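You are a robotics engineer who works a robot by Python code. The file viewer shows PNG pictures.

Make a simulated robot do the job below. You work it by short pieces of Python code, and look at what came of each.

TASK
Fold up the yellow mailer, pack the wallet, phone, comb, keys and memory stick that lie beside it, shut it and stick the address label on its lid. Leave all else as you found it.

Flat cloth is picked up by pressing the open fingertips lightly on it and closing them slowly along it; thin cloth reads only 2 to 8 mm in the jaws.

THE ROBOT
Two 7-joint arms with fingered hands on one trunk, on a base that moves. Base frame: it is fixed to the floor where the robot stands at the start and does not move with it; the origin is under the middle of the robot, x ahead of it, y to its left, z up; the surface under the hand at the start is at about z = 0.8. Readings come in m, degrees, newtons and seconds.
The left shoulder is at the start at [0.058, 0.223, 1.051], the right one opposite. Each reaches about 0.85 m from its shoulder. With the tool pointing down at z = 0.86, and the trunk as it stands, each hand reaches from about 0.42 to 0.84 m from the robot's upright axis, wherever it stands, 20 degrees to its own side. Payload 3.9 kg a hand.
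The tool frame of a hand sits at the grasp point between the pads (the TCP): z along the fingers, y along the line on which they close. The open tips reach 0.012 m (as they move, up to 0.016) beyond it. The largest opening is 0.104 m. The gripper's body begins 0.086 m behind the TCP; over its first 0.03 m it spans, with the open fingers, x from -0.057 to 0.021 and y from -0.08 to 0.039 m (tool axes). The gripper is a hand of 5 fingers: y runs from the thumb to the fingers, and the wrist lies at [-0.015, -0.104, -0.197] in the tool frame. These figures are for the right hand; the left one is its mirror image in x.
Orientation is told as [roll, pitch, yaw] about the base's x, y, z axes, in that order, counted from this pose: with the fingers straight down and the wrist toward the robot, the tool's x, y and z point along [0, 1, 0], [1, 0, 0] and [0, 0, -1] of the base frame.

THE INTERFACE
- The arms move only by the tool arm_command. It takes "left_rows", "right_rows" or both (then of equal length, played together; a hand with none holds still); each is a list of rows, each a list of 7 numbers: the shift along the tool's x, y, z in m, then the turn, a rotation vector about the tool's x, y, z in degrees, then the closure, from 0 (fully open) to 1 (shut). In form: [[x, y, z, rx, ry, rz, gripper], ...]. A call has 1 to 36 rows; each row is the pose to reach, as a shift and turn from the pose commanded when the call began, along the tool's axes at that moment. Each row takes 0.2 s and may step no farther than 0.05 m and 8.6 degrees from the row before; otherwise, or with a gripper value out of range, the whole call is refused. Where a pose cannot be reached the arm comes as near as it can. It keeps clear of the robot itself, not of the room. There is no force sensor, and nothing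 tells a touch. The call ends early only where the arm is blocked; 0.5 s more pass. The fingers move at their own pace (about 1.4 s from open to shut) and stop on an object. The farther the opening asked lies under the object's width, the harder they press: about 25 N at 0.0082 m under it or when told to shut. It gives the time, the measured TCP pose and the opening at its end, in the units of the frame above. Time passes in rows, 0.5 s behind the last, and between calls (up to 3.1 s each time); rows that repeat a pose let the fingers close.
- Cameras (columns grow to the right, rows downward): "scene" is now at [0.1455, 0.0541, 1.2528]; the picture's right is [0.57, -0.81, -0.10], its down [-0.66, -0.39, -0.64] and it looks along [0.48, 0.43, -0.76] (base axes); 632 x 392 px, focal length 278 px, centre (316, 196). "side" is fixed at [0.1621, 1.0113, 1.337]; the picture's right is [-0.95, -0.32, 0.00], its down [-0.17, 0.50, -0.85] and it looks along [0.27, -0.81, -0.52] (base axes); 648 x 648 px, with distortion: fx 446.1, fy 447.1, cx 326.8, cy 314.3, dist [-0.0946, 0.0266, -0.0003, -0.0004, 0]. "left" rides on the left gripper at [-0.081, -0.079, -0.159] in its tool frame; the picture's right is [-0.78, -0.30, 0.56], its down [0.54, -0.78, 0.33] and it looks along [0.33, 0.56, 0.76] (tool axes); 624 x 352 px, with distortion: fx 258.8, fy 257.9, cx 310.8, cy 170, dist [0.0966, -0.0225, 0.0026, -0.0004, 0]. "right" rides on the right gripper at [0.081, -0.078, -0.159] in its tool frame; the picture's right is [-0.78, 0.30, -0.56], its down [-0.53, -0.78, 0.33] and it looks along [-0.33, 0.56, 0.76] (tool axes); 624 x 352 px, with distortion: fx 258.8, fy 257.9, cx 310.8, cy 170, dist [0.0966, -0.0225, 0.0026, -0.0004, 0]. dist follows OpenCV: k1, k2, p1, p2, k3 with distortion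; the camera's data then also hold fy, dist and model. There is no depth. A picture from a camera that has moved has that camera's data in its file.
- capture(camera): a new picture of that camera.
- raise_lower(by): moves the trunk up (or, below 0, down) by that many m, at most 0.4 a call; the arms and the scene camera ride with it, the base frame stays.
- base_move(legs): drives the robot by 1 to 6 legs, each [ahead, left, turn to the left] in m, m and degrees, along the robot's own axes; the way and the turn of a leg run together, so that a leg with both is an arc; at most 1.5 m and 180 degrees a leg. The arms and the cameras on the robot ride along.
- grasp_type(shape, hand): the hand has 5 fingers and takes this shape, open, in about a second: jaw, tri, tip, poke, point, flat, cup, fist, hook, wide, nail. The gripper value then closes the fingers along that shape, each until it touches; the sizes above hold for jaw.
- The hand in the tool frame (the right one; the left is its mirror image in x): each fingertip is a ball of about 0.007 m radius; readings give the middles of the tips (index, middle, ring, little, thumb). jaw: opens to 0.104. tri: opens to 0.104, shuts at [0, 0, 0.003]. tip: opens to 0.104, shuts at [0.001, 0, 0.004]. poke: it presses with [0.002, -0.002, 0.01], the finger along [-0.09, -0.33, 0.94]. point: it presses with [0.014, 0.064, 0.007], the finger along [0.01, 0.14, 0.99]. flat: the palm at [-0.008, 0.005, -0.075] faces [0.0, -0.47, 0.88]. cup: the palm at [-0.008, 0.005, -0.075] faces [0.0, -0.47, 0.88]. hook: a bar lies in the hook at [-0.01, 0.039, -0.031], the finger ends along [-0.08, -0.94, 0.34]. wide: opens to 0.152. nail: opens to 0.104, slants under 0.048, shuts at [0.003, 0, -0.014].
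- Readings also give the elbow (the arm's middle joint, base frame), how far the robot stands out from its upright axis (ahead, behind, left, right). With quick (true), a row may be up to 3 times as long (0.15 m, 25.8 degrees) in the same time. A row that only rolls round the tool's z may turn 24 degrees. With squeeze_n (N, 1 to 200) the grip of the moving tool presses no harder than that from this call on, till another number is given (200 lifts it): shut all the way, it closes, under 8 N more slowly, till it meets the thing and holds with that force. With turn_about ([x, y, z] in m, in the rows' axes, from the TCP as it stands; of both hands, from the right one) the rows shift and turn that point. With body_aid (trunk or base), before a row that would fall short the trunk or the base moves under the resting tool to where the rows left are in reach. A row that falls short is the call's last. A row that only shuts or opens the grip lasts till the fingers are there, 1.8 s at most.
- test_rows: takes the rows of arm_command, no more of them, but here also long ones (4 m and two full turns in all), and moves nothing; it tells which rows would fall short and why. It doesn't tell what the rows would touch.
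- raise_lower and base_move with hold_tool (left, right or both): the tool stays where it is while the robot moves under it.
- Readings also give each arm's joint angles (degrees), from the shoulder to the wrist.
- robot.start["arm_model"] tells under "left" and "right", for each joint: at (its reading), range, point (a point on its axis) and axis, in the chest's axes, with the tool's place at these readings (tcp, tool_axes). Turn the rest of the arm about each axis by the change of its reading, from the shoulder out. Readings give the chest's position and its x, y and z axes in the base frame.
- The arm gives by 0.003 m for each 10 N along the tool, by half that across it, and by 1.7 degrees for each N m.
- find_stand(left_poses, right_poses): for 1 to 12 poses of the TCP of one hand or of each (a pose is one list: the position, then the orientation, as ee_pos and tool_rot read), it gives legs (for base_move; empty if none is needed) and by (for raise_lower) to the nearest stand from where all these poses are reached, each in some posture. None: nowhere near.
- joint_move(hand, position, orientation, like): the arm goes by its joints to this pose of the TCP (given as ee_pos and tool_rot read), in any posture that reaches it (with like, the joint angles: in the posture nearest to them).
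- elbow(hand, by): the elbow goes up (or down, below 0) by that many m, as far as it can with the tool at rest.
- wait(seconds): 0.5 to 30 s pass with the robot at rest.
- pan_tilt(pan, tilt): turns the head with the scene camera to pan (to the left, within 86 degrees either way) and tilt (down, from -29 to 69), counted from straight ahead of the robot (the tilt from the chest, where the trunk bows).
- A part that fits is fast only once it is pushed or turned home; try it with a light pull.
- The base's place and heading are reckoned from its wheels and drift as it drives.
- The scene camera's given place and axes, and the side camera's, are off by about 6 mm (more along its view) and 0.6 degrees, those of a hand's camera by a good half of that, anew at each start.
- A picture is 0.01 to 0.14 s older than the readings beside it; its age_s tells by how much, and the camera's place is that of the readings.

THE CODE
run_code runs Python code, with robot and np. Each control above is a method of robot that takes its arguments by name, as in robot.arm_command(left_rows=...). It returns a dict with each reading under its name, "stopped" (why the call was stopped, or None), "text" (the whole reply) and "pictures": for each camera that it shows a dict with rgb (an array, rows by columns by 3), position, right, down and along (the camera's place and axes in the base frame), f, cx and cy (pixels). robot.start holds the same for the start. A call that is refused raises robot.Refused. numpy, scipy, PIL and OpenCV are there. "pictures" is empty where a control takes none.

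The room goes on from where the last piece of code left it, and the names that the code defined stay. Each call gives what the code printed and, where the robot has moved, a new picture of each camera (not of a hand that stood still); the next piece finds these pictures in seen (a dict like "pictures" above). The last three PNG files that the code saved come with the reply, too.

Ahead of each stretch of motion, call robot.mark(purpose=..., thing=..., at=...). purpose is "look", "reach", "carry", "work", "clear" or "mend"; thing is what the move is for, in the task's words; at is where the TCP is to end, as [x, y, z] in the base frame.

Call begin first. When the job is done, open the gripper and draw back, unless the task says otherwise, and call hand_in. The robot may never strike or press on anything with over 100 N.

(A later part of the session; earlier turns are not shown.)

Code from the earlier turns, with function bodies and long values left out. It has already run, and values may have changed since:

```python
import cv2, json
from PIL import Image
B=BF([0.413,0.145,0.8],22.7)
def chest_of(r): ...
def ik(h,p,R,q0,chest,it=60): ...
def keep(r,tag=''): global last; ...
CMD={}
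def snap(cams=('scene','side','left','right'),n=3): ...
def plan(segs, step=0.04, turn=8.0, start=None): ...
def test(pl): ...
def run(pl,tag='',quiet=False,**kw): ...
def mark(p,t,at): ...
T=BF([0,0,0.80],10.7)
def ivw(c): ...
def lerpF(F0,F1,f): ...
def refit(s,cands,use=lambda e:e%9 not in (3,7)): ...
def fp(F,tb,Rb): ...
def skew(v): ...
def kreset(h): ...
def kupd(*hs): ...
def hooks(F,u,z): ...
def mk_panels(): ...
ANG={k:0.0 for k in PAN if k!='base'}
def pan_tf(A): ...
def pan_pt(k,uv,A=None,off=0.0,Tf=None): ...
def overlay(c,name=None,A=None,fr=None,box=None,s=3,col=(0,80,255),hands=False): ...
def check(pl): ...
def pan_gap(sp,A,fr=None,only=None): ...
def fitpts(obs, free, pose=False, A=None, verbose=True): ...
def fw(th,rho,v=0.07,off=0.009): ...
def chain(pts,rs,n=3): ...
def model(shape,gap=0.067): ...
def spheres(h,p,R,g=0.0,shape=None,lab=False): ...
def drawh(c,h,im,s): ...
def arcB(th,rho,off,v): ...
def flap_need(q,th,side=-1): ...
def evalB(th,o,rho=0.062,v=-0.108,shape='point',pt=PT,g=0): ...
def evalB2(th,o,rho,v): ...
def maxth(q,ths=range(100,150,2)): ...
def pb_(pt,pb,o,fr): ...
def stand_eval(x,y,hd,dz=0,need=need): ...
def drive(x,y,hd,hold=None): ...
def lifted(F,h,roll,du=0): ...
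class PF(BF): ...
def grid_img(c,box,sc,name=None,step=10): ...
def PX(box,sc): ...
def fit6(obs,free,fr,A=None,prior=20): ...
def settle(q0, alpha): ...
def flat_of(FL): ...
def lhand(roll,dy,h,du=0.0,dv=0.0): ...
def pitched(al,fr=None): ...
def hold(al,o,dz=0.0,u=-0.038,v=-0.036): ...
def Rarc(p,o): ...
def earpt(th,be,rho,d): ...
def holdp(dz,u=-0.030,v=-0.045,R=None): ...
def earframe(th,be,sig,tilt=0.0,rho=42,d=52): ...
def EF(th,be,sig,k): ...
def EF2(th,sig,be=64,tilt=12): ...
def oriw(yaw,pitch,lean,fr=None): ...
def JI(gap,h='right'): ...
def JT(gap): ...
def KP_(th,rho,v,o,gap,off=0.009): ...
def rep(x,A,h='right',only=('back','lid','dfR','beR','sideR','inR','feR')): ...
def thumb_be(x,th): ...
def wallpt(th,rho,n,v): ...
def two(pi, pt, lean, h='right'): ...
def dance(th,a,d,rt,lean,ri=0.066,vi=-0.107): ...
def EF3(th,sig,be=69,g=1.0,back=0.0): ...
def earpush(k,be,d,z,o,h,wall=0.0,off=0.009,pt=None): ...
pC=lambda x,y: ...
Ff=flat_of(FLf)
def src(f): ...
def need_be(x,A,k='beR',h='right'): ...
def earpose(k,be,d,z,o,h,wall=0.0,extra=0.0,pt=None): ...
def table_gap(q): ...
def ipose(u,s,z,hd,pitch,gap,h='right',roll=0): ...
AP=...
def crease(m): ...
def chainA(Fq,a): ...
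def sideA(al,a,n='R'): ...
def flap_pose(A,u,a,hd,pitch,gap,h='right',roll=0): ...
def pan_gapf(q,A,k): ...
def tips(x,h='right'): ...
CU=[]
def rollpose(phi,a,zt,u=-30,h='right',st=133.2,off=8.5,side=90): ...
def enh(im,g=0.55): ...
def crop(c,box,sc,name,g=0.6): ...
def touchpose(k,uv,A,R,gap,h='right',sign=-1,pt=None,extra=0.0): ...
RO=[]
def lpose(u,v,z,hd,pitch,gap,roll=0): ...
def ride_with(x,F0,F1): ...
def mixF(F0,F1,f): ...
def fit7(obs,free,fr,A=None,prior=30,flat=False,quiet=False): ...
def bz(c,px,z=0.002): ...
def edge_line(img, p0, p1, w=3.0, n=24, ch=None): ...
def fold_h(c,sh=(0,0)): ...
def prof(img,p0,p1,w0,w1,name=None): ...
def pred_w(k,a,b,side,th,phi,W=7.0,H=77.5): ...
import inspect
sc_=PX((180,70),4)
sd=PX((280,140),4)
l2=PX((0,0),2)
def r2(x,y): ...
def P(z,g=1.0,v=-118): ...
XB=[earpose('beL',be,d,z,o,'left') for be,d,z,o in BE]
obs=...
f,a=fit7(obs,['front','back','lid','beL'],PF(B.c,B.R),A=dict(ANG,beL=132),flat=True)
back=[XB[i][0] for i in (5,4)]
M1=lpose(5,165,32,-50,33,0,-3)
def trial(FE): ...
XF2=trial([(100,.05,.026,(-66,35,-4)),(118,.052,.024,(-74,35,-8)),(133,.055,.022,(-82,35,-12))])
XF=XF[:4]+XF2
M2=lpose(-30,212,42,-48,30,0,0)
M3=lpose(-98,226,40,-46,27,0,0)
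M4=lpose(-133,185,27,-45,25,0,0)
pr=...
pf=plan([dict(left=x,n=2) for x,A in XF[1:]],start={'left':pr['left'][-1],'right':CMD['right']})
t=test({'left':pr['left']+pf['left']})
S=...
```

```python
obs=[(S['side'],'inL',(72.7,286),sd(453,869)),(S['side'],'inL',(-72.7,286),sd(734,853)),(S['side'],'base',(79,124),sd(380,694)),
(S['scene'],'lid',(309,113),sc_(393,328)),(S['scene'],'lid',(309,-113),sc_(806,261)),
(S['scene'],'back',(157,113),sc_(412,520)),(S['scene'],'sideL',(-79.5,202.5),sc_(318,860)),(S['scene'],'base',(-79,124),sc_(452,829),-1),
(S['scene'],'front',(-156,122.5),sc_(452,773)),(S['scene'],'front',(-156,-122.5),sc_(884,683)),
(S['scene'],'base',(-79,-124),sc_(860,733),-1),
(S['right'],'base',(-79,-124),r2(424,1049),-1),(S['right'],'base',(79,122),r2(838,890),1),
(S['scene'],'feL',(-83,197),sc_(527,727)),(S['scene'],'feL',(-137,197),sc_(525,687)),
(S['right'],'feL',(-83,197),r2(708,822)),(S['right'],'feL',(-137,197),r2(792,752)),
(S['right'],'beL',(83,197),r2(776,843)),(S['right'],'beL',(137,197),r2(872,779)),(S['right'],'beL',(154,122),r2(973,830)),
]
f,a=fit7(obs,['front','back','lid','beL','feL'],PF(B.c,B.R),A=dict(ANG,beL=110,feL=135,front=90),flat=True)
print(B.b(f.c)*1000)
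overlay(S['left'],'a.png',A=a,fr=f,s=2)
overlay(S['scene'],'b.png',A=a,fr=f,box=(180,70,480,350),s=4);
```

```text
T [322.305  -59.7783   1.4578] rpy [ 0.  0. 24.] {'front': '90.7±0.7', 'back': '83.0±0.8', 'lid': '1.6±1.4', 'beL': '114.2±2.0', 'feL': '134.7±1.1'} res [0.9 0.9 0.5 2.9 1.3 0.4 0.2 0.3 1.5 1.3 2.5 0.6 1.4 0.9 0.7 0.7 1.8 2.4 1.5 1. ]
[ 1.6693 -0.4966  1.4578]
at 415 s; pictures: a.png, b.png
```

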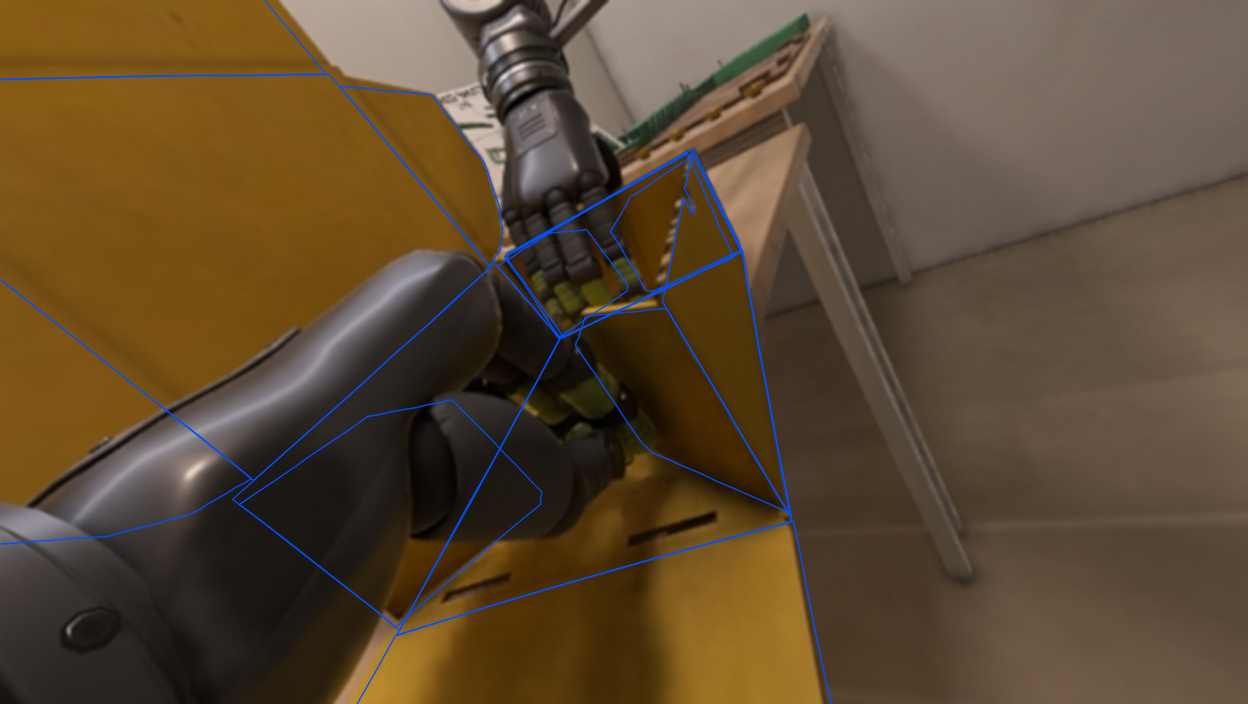

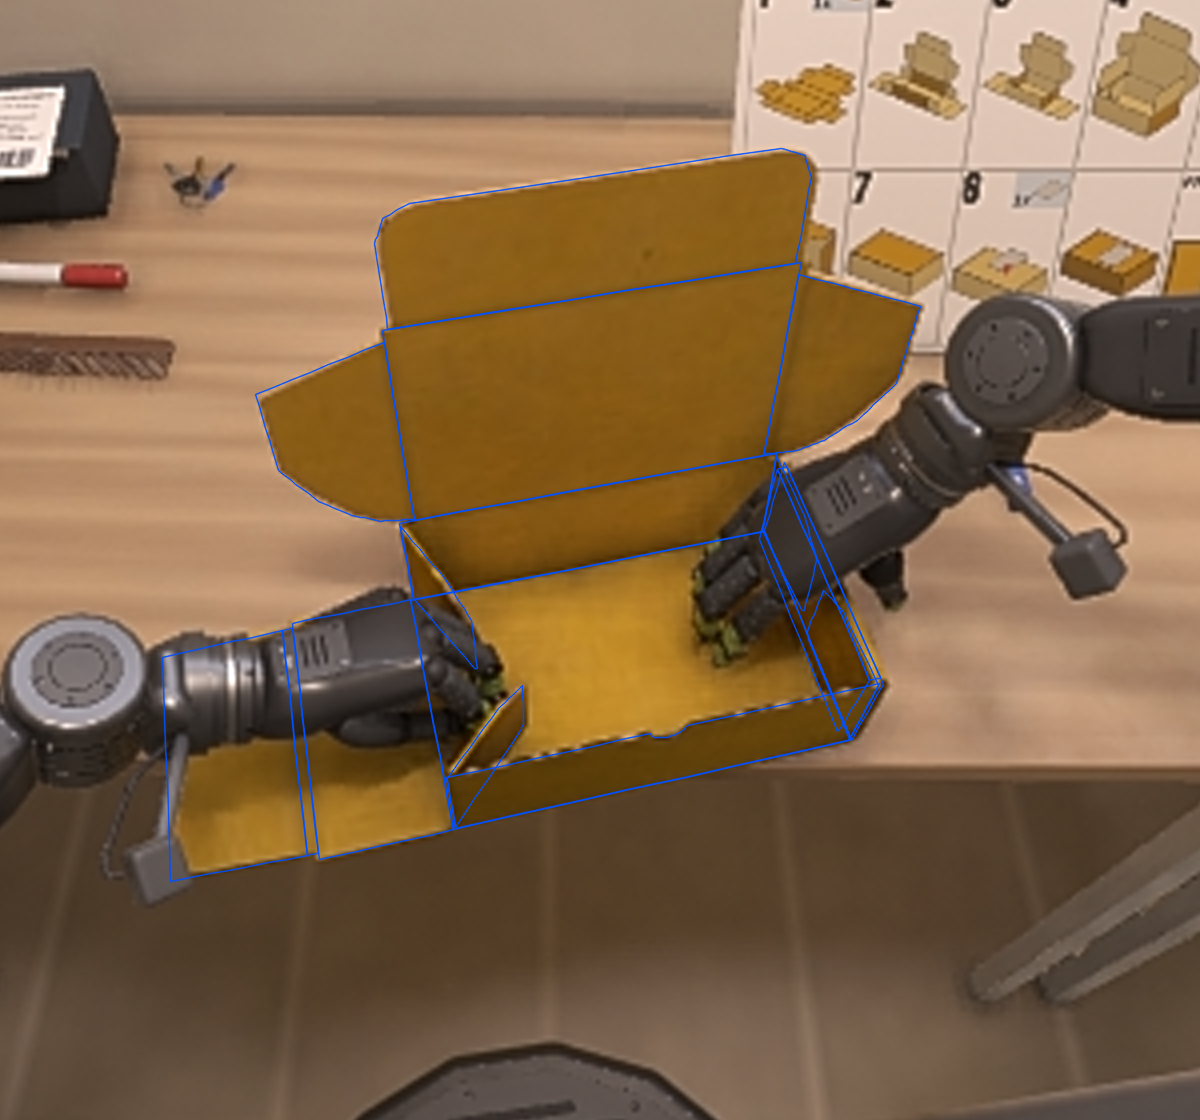

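```python
B.set([f.c[0],f.c[1],T.c[2]],24.0);ANG.update(front=89.5,back=84.5,beL=92,feL=91)
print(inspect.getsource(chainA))
for al in (8,20,35,52,70,87): 
    A=sideA(al,50,'L');print(al,[round(A[k],1) for k in ('sideL','stripL','inL')])
def desc(x):
    R=B.R.T@x[1];y=R[:,1];z=R[:,2];xx=R[:,0]
    hd=np.degrees(np.arctan2(-xx[0],xx[1]));return 'hd %.0f pitch %.0f roll %.0f gap %.0f'%(hd,np.degrees(np.arctan2(y[2],-z[2])),np.degrees(np.arcsin(xx[2])),104*(1-x[2]))
for phi,a_,zt in ((55,46,45),(75,46,50),(97,44,55),(122,42,55),(148,42,50),(165,45,42),(181,48,34)):
    x,A=rollpose(phi,a_,zt,h='left');print(phi,tips(x,'left'),desc(x),rep(x,A,'left',('back','lid','dfL','sideL','stripL','inL','front')))
for u in (-62,-68):
  for hd in (65,75,85):
    x=ipose(u,268,-23,hd,62,102,'left');print(u,hd,table_gap(spheres('left',*x)),rep(x,ANG,'left',('inL','sideL')),np.round(ik('left',x[0],x[1],last['left_joint angles'],chest_of(last),70)[0]))
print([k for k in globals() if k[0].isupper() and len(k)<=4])
```

```text
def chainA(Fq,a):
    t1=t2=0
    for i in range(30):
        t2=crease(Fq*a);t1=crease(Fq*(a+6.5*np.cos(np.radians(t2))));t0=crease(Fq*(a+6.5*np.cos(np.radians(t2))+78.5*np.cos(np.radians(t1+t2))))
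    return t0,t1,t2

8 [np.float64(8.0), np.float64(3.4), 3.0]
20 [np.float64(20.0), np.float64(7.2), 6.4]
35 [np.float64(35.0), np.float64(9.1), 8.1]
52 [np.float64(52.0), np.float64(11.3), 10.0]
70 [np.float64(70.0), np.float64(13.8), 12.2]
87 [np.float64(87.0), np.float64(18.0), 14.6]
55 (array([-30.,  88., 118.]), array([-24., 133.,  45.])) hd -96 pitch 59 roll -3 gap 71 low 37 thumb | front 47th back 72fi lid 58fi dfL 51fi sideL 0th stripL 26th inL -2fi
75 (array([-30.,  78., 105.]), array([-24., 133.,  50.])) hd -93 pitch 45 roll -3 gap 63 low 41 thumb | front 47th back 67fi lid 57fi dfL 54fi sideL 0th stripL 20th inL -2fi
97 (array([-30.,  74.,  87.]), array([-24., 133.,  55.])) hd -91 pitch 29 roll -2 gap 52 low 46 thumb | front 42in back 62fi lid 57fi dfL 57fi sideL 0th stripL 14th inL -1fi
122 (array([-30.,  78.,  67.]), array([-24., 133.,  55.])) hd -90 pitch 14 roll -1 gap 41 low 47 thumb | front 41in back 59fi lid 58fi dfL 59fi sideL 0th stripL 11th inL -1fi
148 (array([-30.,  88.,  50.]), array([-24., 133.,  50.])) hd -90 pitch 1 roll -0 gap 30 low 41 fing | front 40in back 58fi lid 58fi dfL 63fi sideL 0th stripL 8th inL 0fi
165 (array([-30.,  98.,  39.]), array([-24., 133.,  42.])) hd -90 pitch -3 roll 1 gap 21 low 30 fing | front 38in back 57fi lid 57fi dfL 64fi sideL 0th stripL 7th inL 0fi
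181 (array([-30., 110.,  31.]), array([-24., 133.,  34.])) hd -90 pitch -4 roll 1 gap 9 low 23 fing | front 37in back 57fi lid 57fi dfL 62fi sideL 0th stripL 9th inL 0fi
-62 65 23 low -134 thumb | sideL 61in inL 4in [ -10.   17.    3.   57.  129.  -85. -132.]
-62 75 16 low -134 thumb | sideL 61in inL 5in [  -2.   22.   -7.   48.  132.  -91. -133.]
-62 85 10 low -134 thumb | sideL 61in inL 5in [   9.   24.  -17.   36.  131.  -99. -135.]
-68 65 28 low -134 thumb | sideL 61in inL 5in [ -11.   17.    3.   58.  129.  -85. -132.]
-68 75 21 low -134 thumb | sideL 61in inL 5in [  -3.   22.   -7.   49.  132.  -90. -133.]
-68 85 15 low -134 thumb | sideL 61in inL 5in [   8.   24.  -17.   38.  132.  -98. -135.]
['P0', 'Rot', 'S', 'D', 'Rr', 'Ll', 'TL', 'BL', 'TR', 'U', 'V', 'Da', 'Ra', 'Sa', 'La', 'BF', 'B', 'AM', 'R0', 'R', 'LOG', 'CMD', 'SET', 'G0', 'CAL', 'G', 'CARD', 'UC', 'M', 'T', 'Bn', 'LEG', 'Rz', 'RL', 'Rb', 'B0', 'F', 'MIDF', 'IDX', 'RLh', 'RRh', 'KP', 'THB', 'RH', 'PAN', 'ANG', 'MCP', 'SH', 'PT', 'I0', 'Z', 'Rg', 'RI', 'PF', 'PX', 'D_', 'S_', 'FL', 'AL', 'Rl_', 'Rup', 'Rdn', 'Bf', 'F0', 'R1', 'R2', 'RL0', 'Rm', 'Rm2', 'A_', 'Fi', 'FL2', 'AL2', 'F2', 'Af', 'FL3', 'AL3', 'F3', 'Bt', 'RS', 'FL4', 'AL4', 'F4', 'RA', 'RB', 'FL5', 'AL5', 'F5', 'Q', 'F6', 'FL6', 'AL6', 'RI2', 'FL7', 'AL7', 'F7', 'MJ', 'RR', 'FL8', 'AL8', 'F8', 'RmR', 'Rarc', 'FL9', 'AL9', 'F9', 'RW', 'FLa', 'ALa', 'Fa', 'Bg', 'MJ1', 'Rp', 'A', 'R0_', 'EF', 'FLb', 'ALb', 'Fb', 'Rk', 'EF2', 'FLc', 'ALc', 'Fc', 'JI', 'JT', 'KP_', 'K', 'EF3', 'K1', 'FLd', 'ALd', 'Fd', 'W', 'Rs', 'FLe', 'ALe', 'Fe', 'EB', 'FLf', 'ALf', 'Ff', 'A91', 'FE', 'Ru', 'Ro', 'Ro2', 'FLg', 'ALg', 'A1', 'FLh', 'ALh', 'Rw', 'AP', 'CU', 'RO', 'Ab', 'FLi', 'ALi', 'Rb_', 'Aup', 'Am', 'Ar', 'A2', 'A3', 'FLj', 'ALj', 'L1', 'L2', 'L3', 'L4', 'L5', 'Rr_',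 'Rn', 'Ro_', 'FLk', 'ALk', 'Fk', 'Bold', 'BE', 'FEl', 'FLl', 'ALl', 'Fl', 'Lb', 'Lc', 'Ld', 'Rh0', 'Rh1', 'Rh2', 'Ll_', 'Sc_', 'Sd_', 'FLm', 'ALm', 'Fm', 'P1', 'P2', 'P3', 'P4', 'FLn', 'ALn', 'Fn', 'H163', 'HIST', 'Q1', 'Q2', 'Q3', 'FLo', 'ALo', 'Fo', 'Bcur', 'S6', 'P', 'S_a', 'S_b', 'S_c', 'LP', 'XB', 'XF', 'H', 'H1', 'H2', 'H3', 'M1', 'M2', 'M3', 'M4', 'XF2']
at 415 s; pictures: none, as the robot has not moved
```

```python
print(robot.start['arm_model']['left']['range'])
print(type(CU),len(CU),type(RO),len(RO),type(AP),len(AP))
def descR(x,fr):
    R=fr.R.T@x[1];y=R[:,1];z=R[:,2];xx=R[:,0]
    hd=np.degrees(np.arctan2(-xx[0],xx[1]));return 'hd %.0f pitch %.0f roll %.0f gap %.0f'%(hd,np.degrees(np.arctan2(y[2],-z[2])),np.degrees(np.arcsin(xx[2])),104*(1-x[2]))
for nm,L in (('AP',AP),('CU',CU),('RO',RO)):
    for e in L:
        x=e if isinstance(e[0],np.ndarray) else e[0]
        try: print(nm,descR(x,Fh if 'Fh' in globals() else Ff),np.round(T.b(x[0]+x[1]@JI(0.104*(1-x[2]),'right'))*1000))
        except Exception as ex: print(nm,type(e),ex)
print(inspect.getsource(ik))
```

```text
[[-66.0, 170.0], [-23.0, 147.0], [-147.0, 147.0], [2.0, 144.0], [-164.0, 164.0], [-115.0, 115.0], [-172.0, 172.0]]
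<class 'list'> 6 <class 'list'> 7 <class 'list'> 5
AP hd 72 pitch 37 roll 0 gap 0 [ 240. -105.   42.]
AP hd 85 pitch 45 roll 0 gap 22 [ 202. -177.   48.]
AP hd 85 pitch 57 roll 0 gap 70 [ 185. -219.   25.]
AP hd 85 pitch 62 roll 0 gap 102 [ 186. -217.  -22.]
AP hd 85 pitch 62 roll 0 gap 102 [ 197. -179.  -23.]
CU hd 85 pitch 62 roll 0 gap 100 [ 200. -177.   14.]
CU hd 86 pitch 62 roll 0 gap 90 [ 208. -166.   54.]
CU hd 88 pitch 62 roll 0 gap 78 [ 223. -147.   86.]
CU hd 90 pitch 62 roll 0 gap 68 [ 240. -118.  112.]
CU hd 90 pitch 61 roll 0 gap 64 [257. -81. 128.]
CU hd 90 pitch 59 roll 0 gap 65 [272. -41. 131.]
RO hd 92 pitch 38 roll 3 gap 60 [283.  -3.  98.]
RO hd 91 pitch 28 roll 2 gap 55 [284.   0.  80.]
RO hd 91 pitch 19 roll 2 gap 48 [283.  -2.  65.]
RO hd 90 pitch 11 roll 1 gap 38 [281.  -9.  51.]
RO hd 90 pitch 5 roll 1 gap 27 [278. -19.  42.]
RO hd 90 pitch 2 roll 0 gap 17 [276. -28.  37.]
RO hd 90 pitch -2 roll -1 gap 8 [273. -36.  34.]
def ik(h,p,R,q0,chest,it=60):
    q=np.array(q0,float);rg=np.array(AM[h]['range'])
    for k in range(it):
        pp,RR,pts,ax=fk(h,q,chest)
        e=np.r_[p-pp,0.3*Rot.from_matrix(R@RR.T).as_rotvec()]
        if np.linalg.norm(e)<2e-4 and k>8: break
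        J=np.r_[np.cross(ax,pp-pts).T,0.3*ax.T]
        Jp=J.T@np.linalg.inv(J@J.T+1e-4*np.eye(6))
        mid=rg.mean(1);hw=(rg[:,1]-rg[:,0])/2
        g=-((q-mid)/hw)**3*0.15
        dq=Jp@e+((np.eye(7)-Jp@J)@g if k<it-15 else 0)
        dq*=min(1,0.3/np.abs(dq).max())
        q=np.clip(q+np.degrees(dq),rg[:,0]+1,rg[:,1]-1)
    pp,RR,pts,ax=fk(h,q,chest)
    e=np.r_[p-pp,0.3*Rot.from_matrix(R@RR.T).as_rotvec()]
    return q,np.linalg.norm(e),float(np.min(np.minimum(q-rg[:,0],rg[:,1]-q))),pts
at 415 s; pictures: none, as the robot has not moved
```

```python
APL=[XF[5][0],XF[4][0],ipose(-36,158,40,70,37,0,'left'),ipose(-58,250,48,72,45,22,'left'),ipose(-68,308,25,72,57,70,'left'),ipose(-68,308,-22,72,62,102,'left'),ipose(-66,270,-23,72,62,102,'left')]
pa=plan([dict(left=x) for x in APL])
for i,x in enumerate(pa['left']): print(i,tips(x,'left'),rep(x,ANG,'left',('beL','feL','sideL','stripL','inL')),table_gap(spheres('left',*x)))
CUL=[]
for al,a_,u,hd,pit,gap in ((8,58,-64,74,62,100),(20,55,-60,77,62,90),(35,52,-54,80,62,78),(52,50,-46,84,62,68),(70,48,-38,88,61,64),(87,46,-32,90,59,65)):
    A=sideA(al,a_,'L');x,off=flap_pose(A,u,a_,hd,pit,gap,'left');CUL.append((x,A))
    print(al,tips(x,'left'),rep(x,A,'left',('sideL','stripL','inL','dfL','front')),table_gap(spheres('left',*x)))
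pc=plan([dict(left=x,n=2) for x,A in CUL],start={'left':pa['left'][-1],'right':CMD['right']})
print([table_gap(spheres('left',*x)) for x in pc['left']])
t=test({'left':pa['left']+pc['left']})
```

```text
0 (array([-39.,  98.,  27.]), array([-36., 111.,  19.])) low 10 thumb | feL -9th beL -5fi sideL 12th stripL 54th inL 58th 10
1 (array([-37., 105.,  29.]), array([-35., 119.,  20.])) low 12 thumb | feL -7th beL -3fi sideL 11th stripL 51th inL 55th 12
2 (array([-37., 113.,  30.]), array([-36., 127.,  21.])) low 13 thumb | feL -7fi beL 4fi sideL 11th stripL 47th inL 51th 13
3 (array([-37., 122.,  31.]), array([-37., 136.,  22.])) low 14 thumb | feL -9in beL 13fi sideL 12th stripL 44th inL 48th 14
4 (array([-36., 158.,  40.]), array([-35., 172.,  32.])) low 23 thumb | feL 28in beL 43fi sideL 22th stripL 29th inL 32th 25
5 (array([-43., 188.,  42.]), array([-43., 207.,  29.])) low 21 thumb | feL 58in beL 74fi sideL 19th stripL 19th inL 19th 31
6 (array([-51., 219.,  45.]), array([-52., 242.,  26.])) low 17 thumb | feL 89in beL 104fi sideL 38th stripL 33th inL 16th 41
7 (array([-58., 250.,  48.]), array([-61., 277.,  23.])) low 14 thumb | feL 120in beL 136fi sideL 59in stripL 54in inL 13th 48
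8 (array([-61., 268.,  40.]), array([-66., 304.,   0.])) low -8 thumb | feL 138in beL 154fi sideL 68in stripL 63in inL 9th 44
9 (array([-64., 288.,  32.]), array([-72., 330., -22.])) low -31 thumb | feL 157in beL 173fi sideL 83in stripL 76in inL 23fi 43
10 (array([-68., 308.,  25.]), array([-77., 355., -46.])) low -54 thumb | feL 177in beL 193fi sideL 100in stripL 94in inL 24in 45
11 (array([-68., 308.,   1.]), array([-78., 359., -85.])) low -94 thumb | feL 177in beL 193fi sideL 97in stripL 90in inL 13in 34
12 (array([-68., 308., -22.]), array([ -80.,  363., -125.])) low -133 thumb | feL 179in beL 196fi sideL 100in stripL 93in inL 23in 33
13 (array([-66., 270., -23.]), array([ -78.,  325., -126.])) low -134 thumb | feL 142in beL 161fi sideL 63in stripL 57in inL 5in 22
8 (array([-64., 268.,  15.]), array([-73., 322., -86.])) low -95 thumb | front 138in dfL 183fi sideL 58in stripL 51in inL 0in 27
20 (array([-60., 254.,  55.]), array([-65., 304., -37.])) low -46 thumb | front 124in dfL 154fi sideL 54in stripL 47in inL 0in 54
35 (array([-54., 231.,  87.]), array([-56., 276.,   5.])) low -4 thumb | front 104in dfL 124fi sideL 51in stripL 44in inL 0in 46
52 (array([-46., 198., 114.]), array([-44., 238.,  41.])) low 32 wrist | front 82in dfL 92fi sideL 49fi stripL 42fi inL 0in 45
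70 (array([-38., 156., 130.]), array([-33., 195.,  61.])) low 52 thumb | front 66in dfL 73fi sideL 37th stripL 37th inL 0fi 54
87 (array([-32., 115., 131.]), array([-26., 157.,  63.])) low 54 thumb | front 54th dfL 64fi sideL 20th stripL 24th inL 0fi 54
[20, 27, 38, 54, 54, 46, 42, 45, 48, 54, 53, 54]
TEST 26 every row is in reach
left fingertips at the last pose, as now bent (base frame): [[0.245, 0.11, 0.9], [0.262, 0.118, 0.903], [0.274, 0.126, 0.903], [0.285, 0.142, 0.912], [0.252, 0.117, 0.903]]
at 415 s; pictures: scene, side
```

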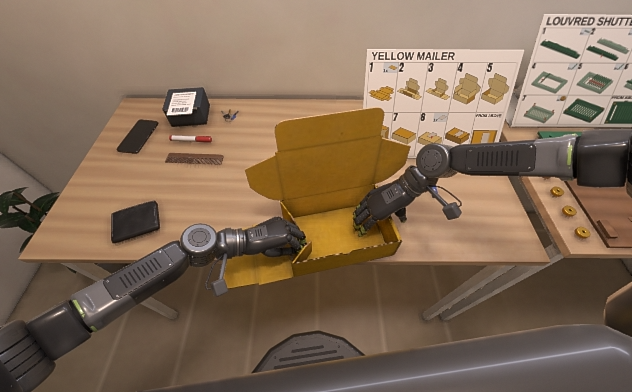

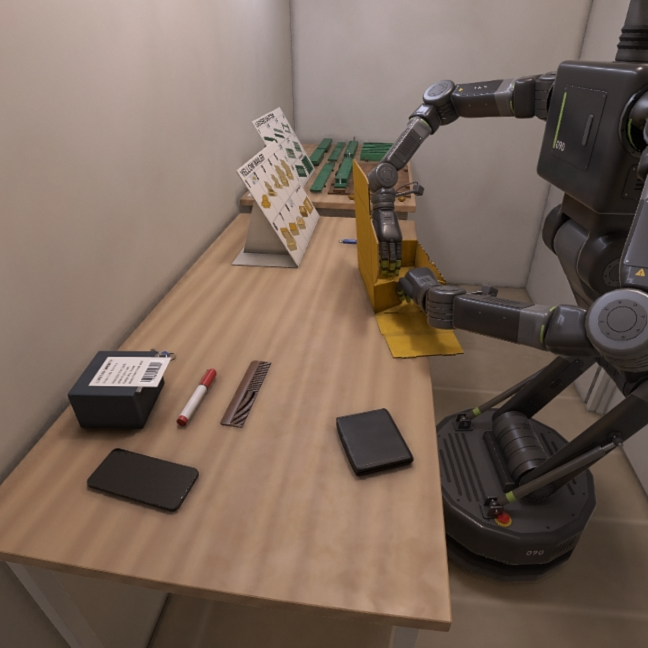

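```python
pa=plan([dict(left=x) for x in (XF[5][0],XF[4][0],ipose(-36,158,42,70,37,0,'left'),ipose(-57,250,54,72,45,20,'left'))])
mark('reach','left side wall of the mailer',APL[-1][0]);r=run(pa)
S=snap()
crop(S['scene'],(180,70,480,350),4,'a.png',0.8)
crop(S['side'],(280,140,560,400),4,'b.png',0.8)
im=np.vstack([cv2.resize(enh(S[k]['rgb'],0.7),None,fx=2,fy=2,interpolation=cv2.INTER_CUBIC) for k in ('left','right')])
Image.fromarray(im).save('c.png')
```

```text
t 418.2 rows 8
  left box [-56.8 264.3  46.2] err mm [-1.1 -1.   2.1] rot err 1.1 gap 0.0201 q [-16.5, 47.9, -19.7, 104.3, 138.2, -40.8, -111.2]
  right box [  -6.3 -119.2   20.4] err mm [ 1.2  6.3 10. ] rot err 2.0 gap 0.1002 q [79.9, 52.5, -117.6, 93.5, 118.7, -40.1, -78.3]
at 418 s; pictures: scene, left, side, a.png, b.png, c.png
```

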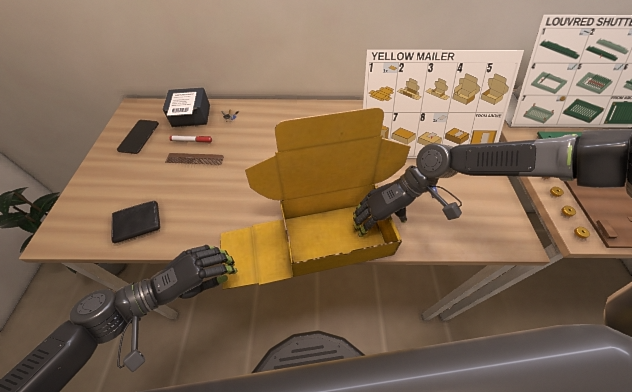

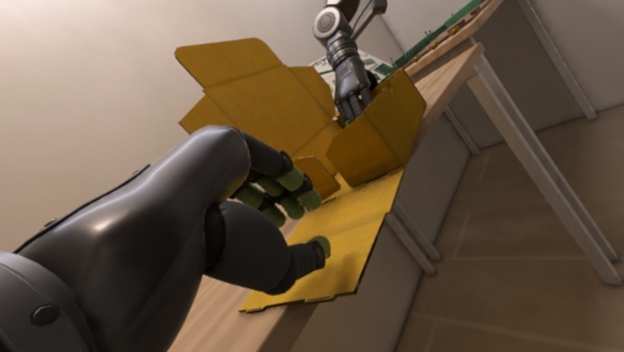

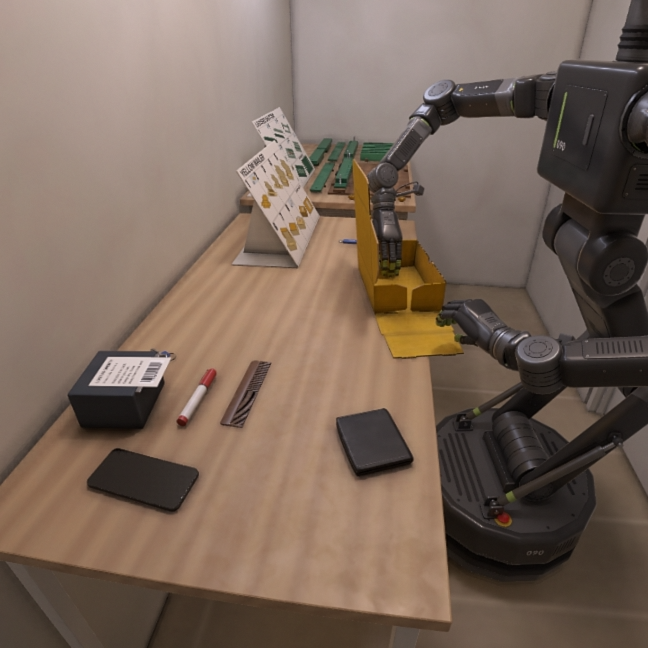

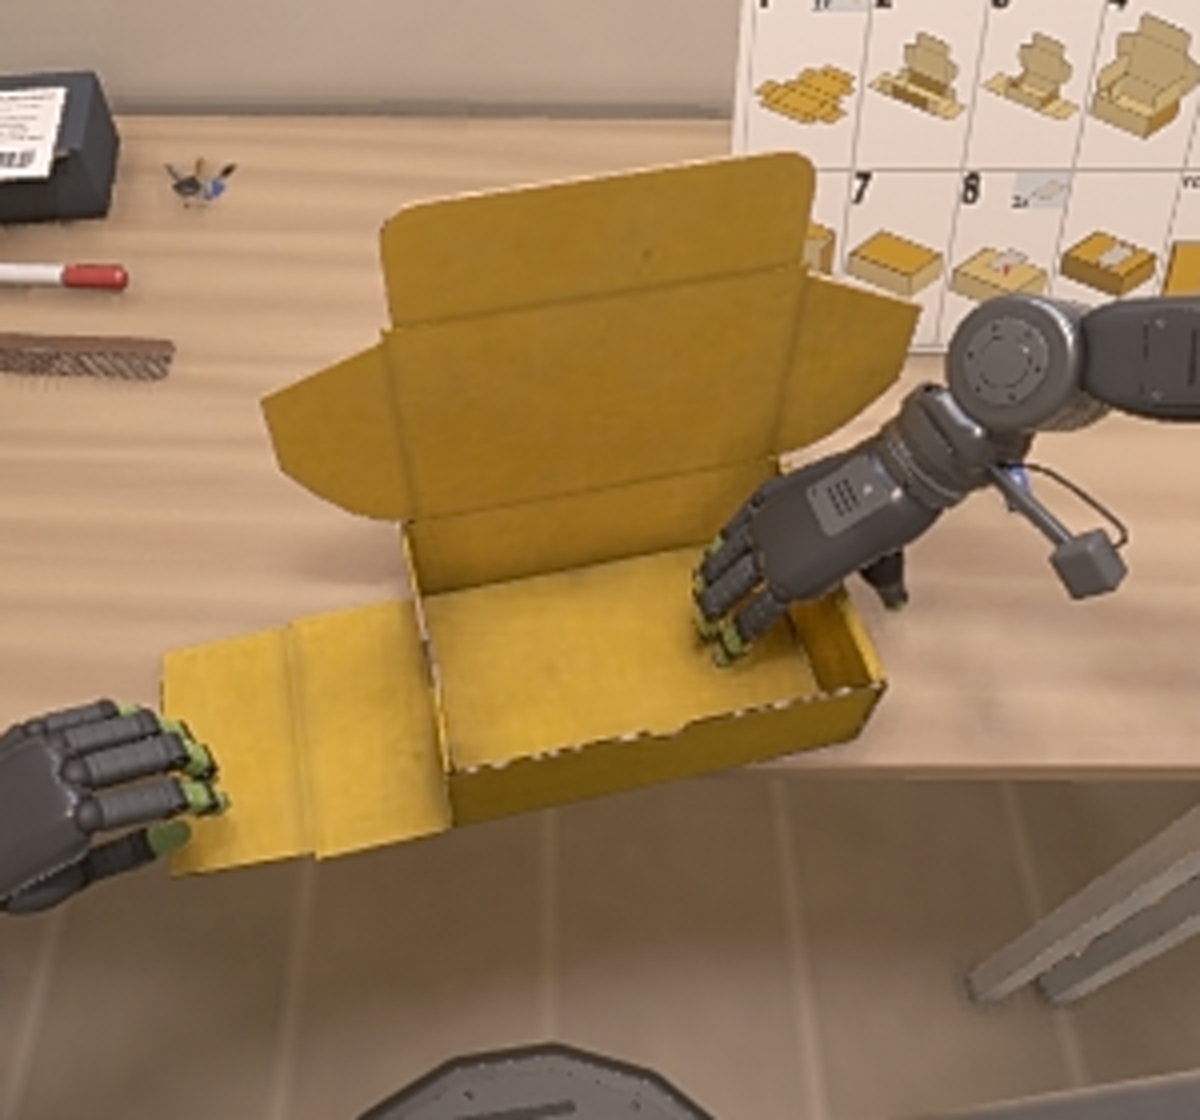

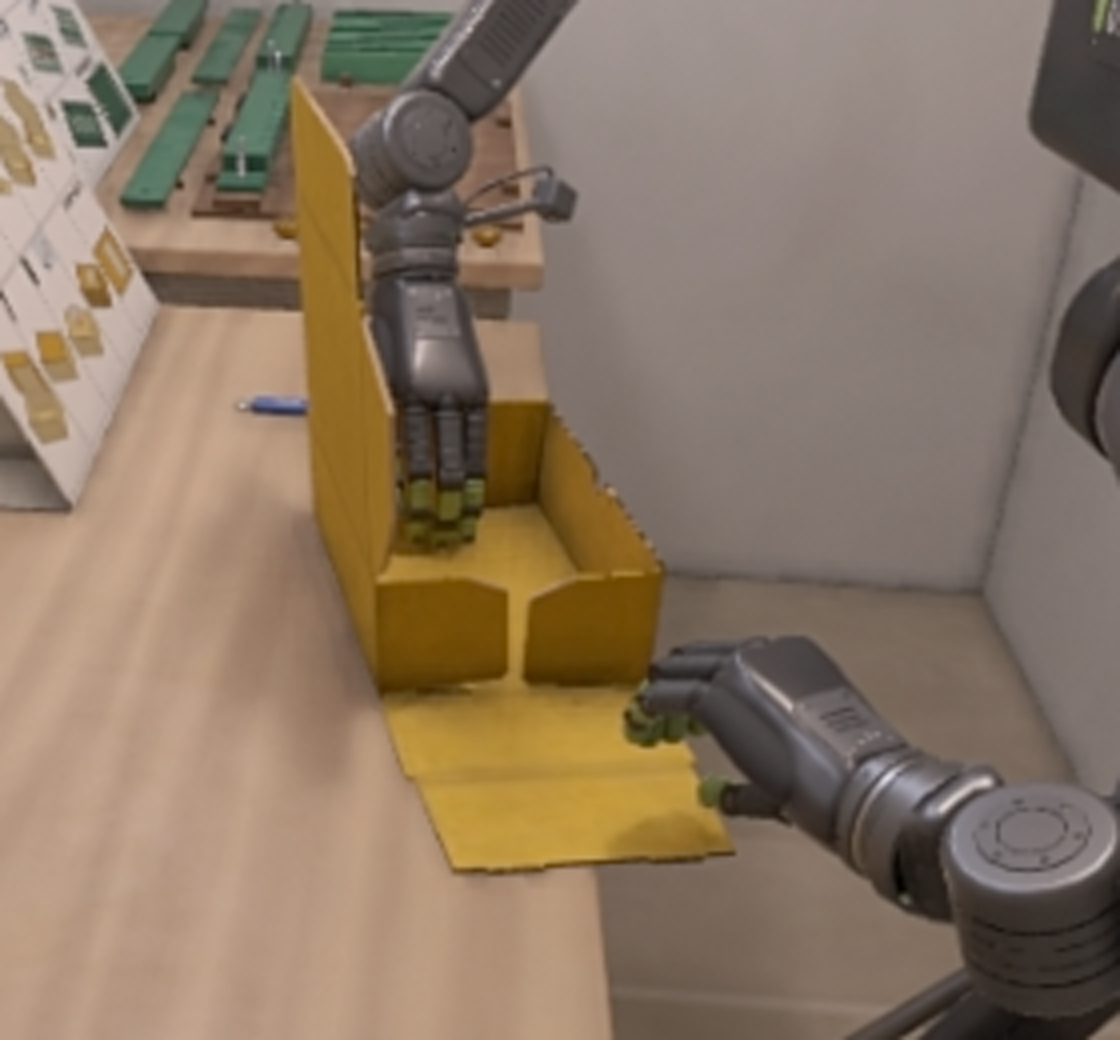

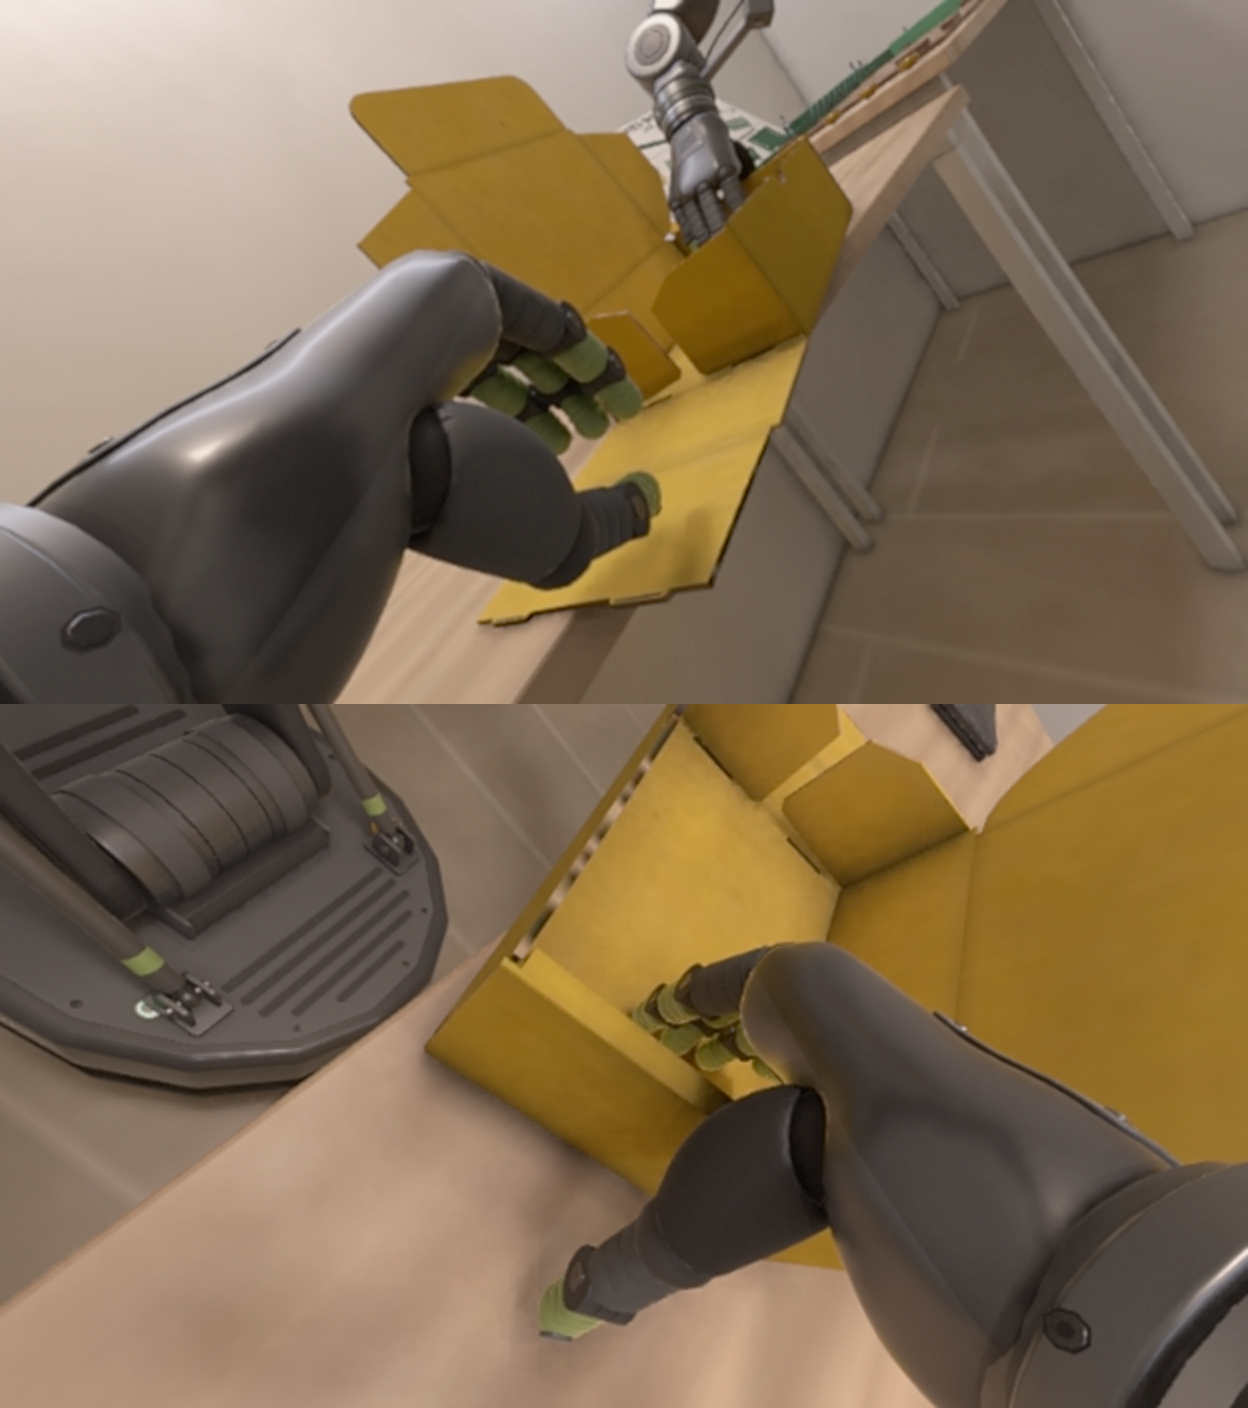

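```python
obs=[(S['side'],'inL',(72.7,286),sd(453,869)),(S['side'],'inL',(-72.7,286),sd(734,853)),(S['side'],'base',(79,124),sd(380,694)),
(S['scene'],'lid',(309,113),sc_(393,328)),(S['scene'],'lid',(309,-113),sc_(806,263)),
(S['scene'],'back',(157,113),sc_(412,520)),(S['scene'],'sideL',(-79.5,202.5),sc_(318,860)),(S['scene'],'base',(-79,124),sc_(452,829),-1),
(S['scene'],'inL',(72.7,286),sc_(164,653)),(S['scene'],'inL',(-72.7,286),sc_(174,876)),
(S['scene'],'front',(-156,122.5),sc_(449,773)),(S['scene'],'front',(-156,-122.5),sc_(884,684)),
(S['scene'],'base',(-79,-124),sc_(860,733),-1),
(S['right'],'base',(-79,-124),r2(426,1046),-1),(S['right'],'base',(79,122),r2(841,886),1),
(S['side'],'feL',(-137,197),sd(527,601)),(S['side'],'feL',(-151,172),sd(581,574)),(S['side'],'feL',(-83,197),sd(524,682)),(S['side'],'feL',(-154,122.5),sd(661,573)),
(S['side'],'beL',(137,197),sd(507,591)),(S['side'],'beL',(151,172),sd(466,578)),(S['side'],'beL',(83,197),sd(506,676)),(S['side'],'beL',(154,122),sd(377,584)),
(S['scene'],'beL',(137,197),sc_(426,640)),(S['scene'],'feL',(-137,197),sc_(437,684)),
(S['right'],'feL',(-83,197),r2(761,799)),(S['right'],'feL',(-137,197),r2(840,732)),
(S['right'],'beL',(83,197),r2(782,803)),(S['right'],'beL',(137,197),r2(864,742)),(S['right'],'beL',(151,172),r2(921,763)),(S['right'],'beL',(154,122),r2(973,830)),
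]
f,a=fit7(obs,['front','back','lid','beL','feL'],PF(B.c,B.R),A=dict(ANG),flat=True)
print(B.b(f.c)*1000)
crop(S['scene'],(262,185,312,290),10,'a.png',0.8)
crop(S['side'],(365,270,455,325),12,'b.png',0.7)
```

```text
T [322.9956 -59.815    0.433 ] rpy [ 0.1 -0.  23.8] {'front': '90.1±0.6', 'back': '84.9±0.5', 'lid': '-1.1±1.2', 'beL': '91.2±1.1', 'feL': '91.7±1.4'} res [1.1 1.1 0.7 2.4 1.2 0.8 0.8 0.4 0.4 0.8 0.9 1.5 2.8 0.8 2.5 0.8 1.1 0.7 0.9 0.3 1.2 0.9 1.  0.7 3.8 1.  0.6 2.1 1.6 0.5 1.1]
[ 0.6636 -0.1946  0.433 ]
at 418 s; pictures: a.png, b.png
```

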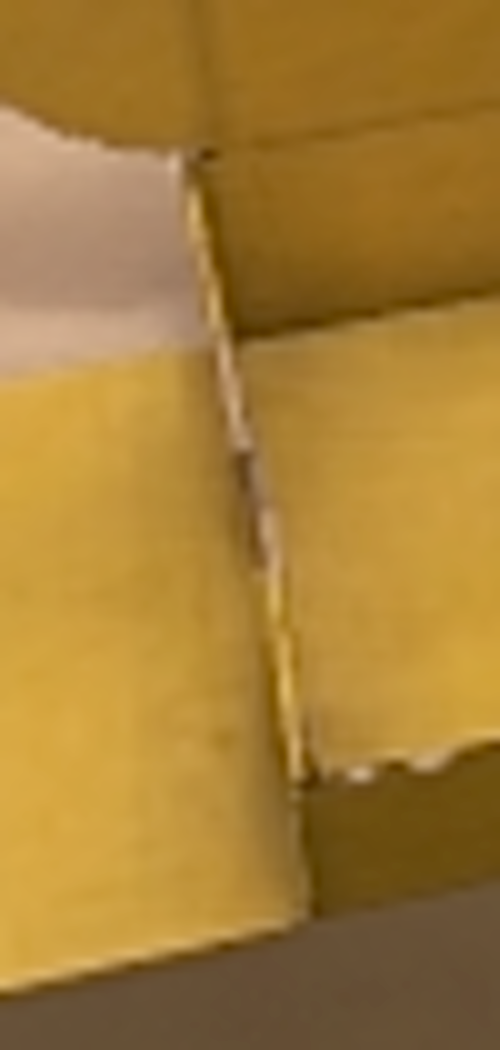

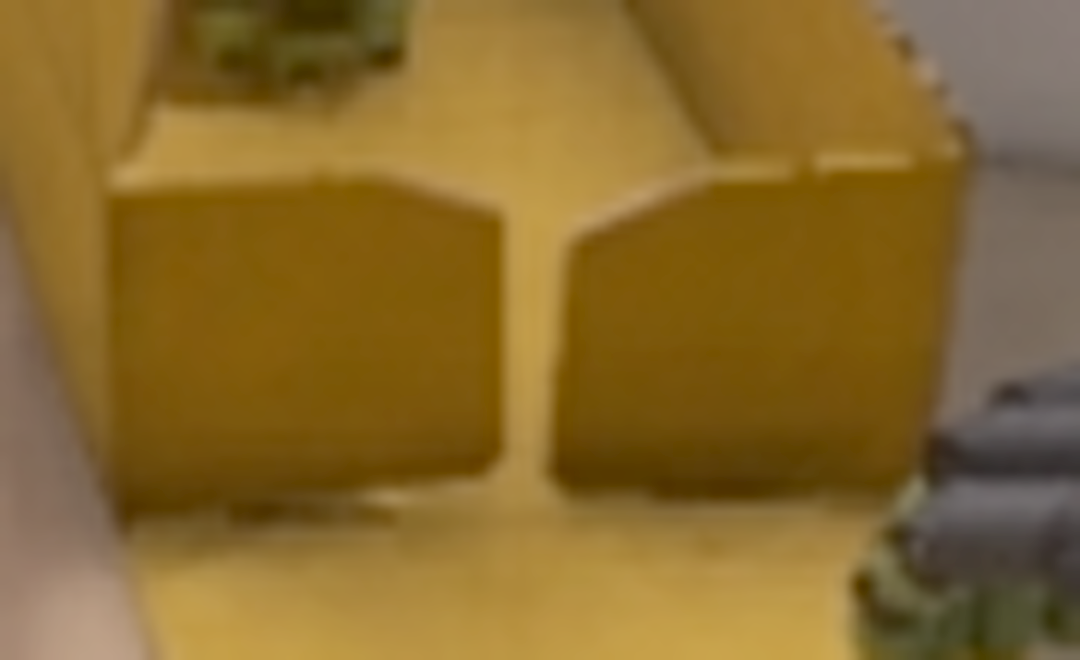

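```python
B.set([f.c[0],f.c[1],T.c[2]],23.8);ANG.update(front=90,back=85,lid=-1,beL=91.2,feL=91.7)
kupd('left')
APL=[ipose(-67,308,27,72,57,70,'left'),ipose(-68,308,-24,72,62,102,'left'),ipose(-66,270,-25,72,62,102,'left')]
CUL=[]
for al,a_,u,hd,pit,gap in ((8,58,-64,74,62,100),(20,55,-60,77,62,90),(35,52,-54,80,62,78),(52,50,-46,84,62,68),(70,48,-38,88,61,64),(87,46,-32,90,59,65)):
    A=sideA(al,a_,'L');x,off=flap_pose(A,u,a_,hd,pit,gap,'left');CUL.append((x,A))
pa=plan([dict(left=APL[0]),dict(left=APL[1],n=3),dict(left=APL[2],n=2)])
print([(pan_gap(spheres('left',*x),ANG,only=['inL'])['inL'][0],table_gap(spheres('left',*x))) for x in pa['left']])
pc=plan([dict(left=x,n=2) for x,A in CUL],start={'left':pa['left'][-1],'right':CMD['right']})
t=test({'left':pa['left']+pc['left']})
if 'short' not in t['text']:
    r=run(pa)
    if not r['stopped']:
        mark('work','left side wall of the mailer',CUL[-1][0][0])
        run(plan([dict(left=x,n=2) for x,A in CUL]))
        S=snap()
        crop(S['scene'],(180,70,480,350),4,'a.png',0.8)
        crop(S['side'],(280,140,560,400),4,'b.png',0.8)
        im=np.vstack([cv2.resize(enh(S[k]['rgb'],0.7),None,fx=2,fy=2,interpolation=cv2.INTER_CUBIC) for k in ('left','right')])
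        Image.fromarray(im).save('c.png')
```

```text
[(8, 48), (27, 44), (26, 44), (15, 34), (15, 30), (25, 31), (15, 26), (7, 20)]
TEST 20 every row is in reach
left fingertips at the last pose, as now bent (base frame): [[0.249, 0.104, 0.912], [0.265, 0.111, 0.912], [0.278, 0.119, 0.915], [0.287, 0.135, 0.922], [0.247, 0.124, 0.883]]
t 420.3 rows 8
  left box [-71.5 300.2 -72.2] err mm [-2.  -0.1  2.6] rot err 0.5 gap 0.0974 q [-5.1, 24.7, -11.9, 52.5, 139.3, -85.5, -135.7]
  right box [  -6.4 -119.4   19.3] err mm [1.4 6.  8.9] rot err 1.9 gap 0.0995 q [79.9, 52.5, -117.6, 93.5, 118.6, -40.1, -78.3]
t 423.1 rows 12
  left box [-25.7 137.5  97.5] err mm [ 0.3 -0.3 -1.1] rot err 0.5 gap 0.0665 q [6.3, 28.2, -27.6, 91.4, 128.3, -60.8, -100.6]
  right box [  -6.1 -119.4   19.3] err mm [1.7 6.  8.9] rot err 1.9 gap 0.0995 q [79.9, 52.5, -117.6, 93.5, 118.7, -40.1, -78.3]
at 423 s; pictures: scene, left, side, a.png, b.png, c.png
```

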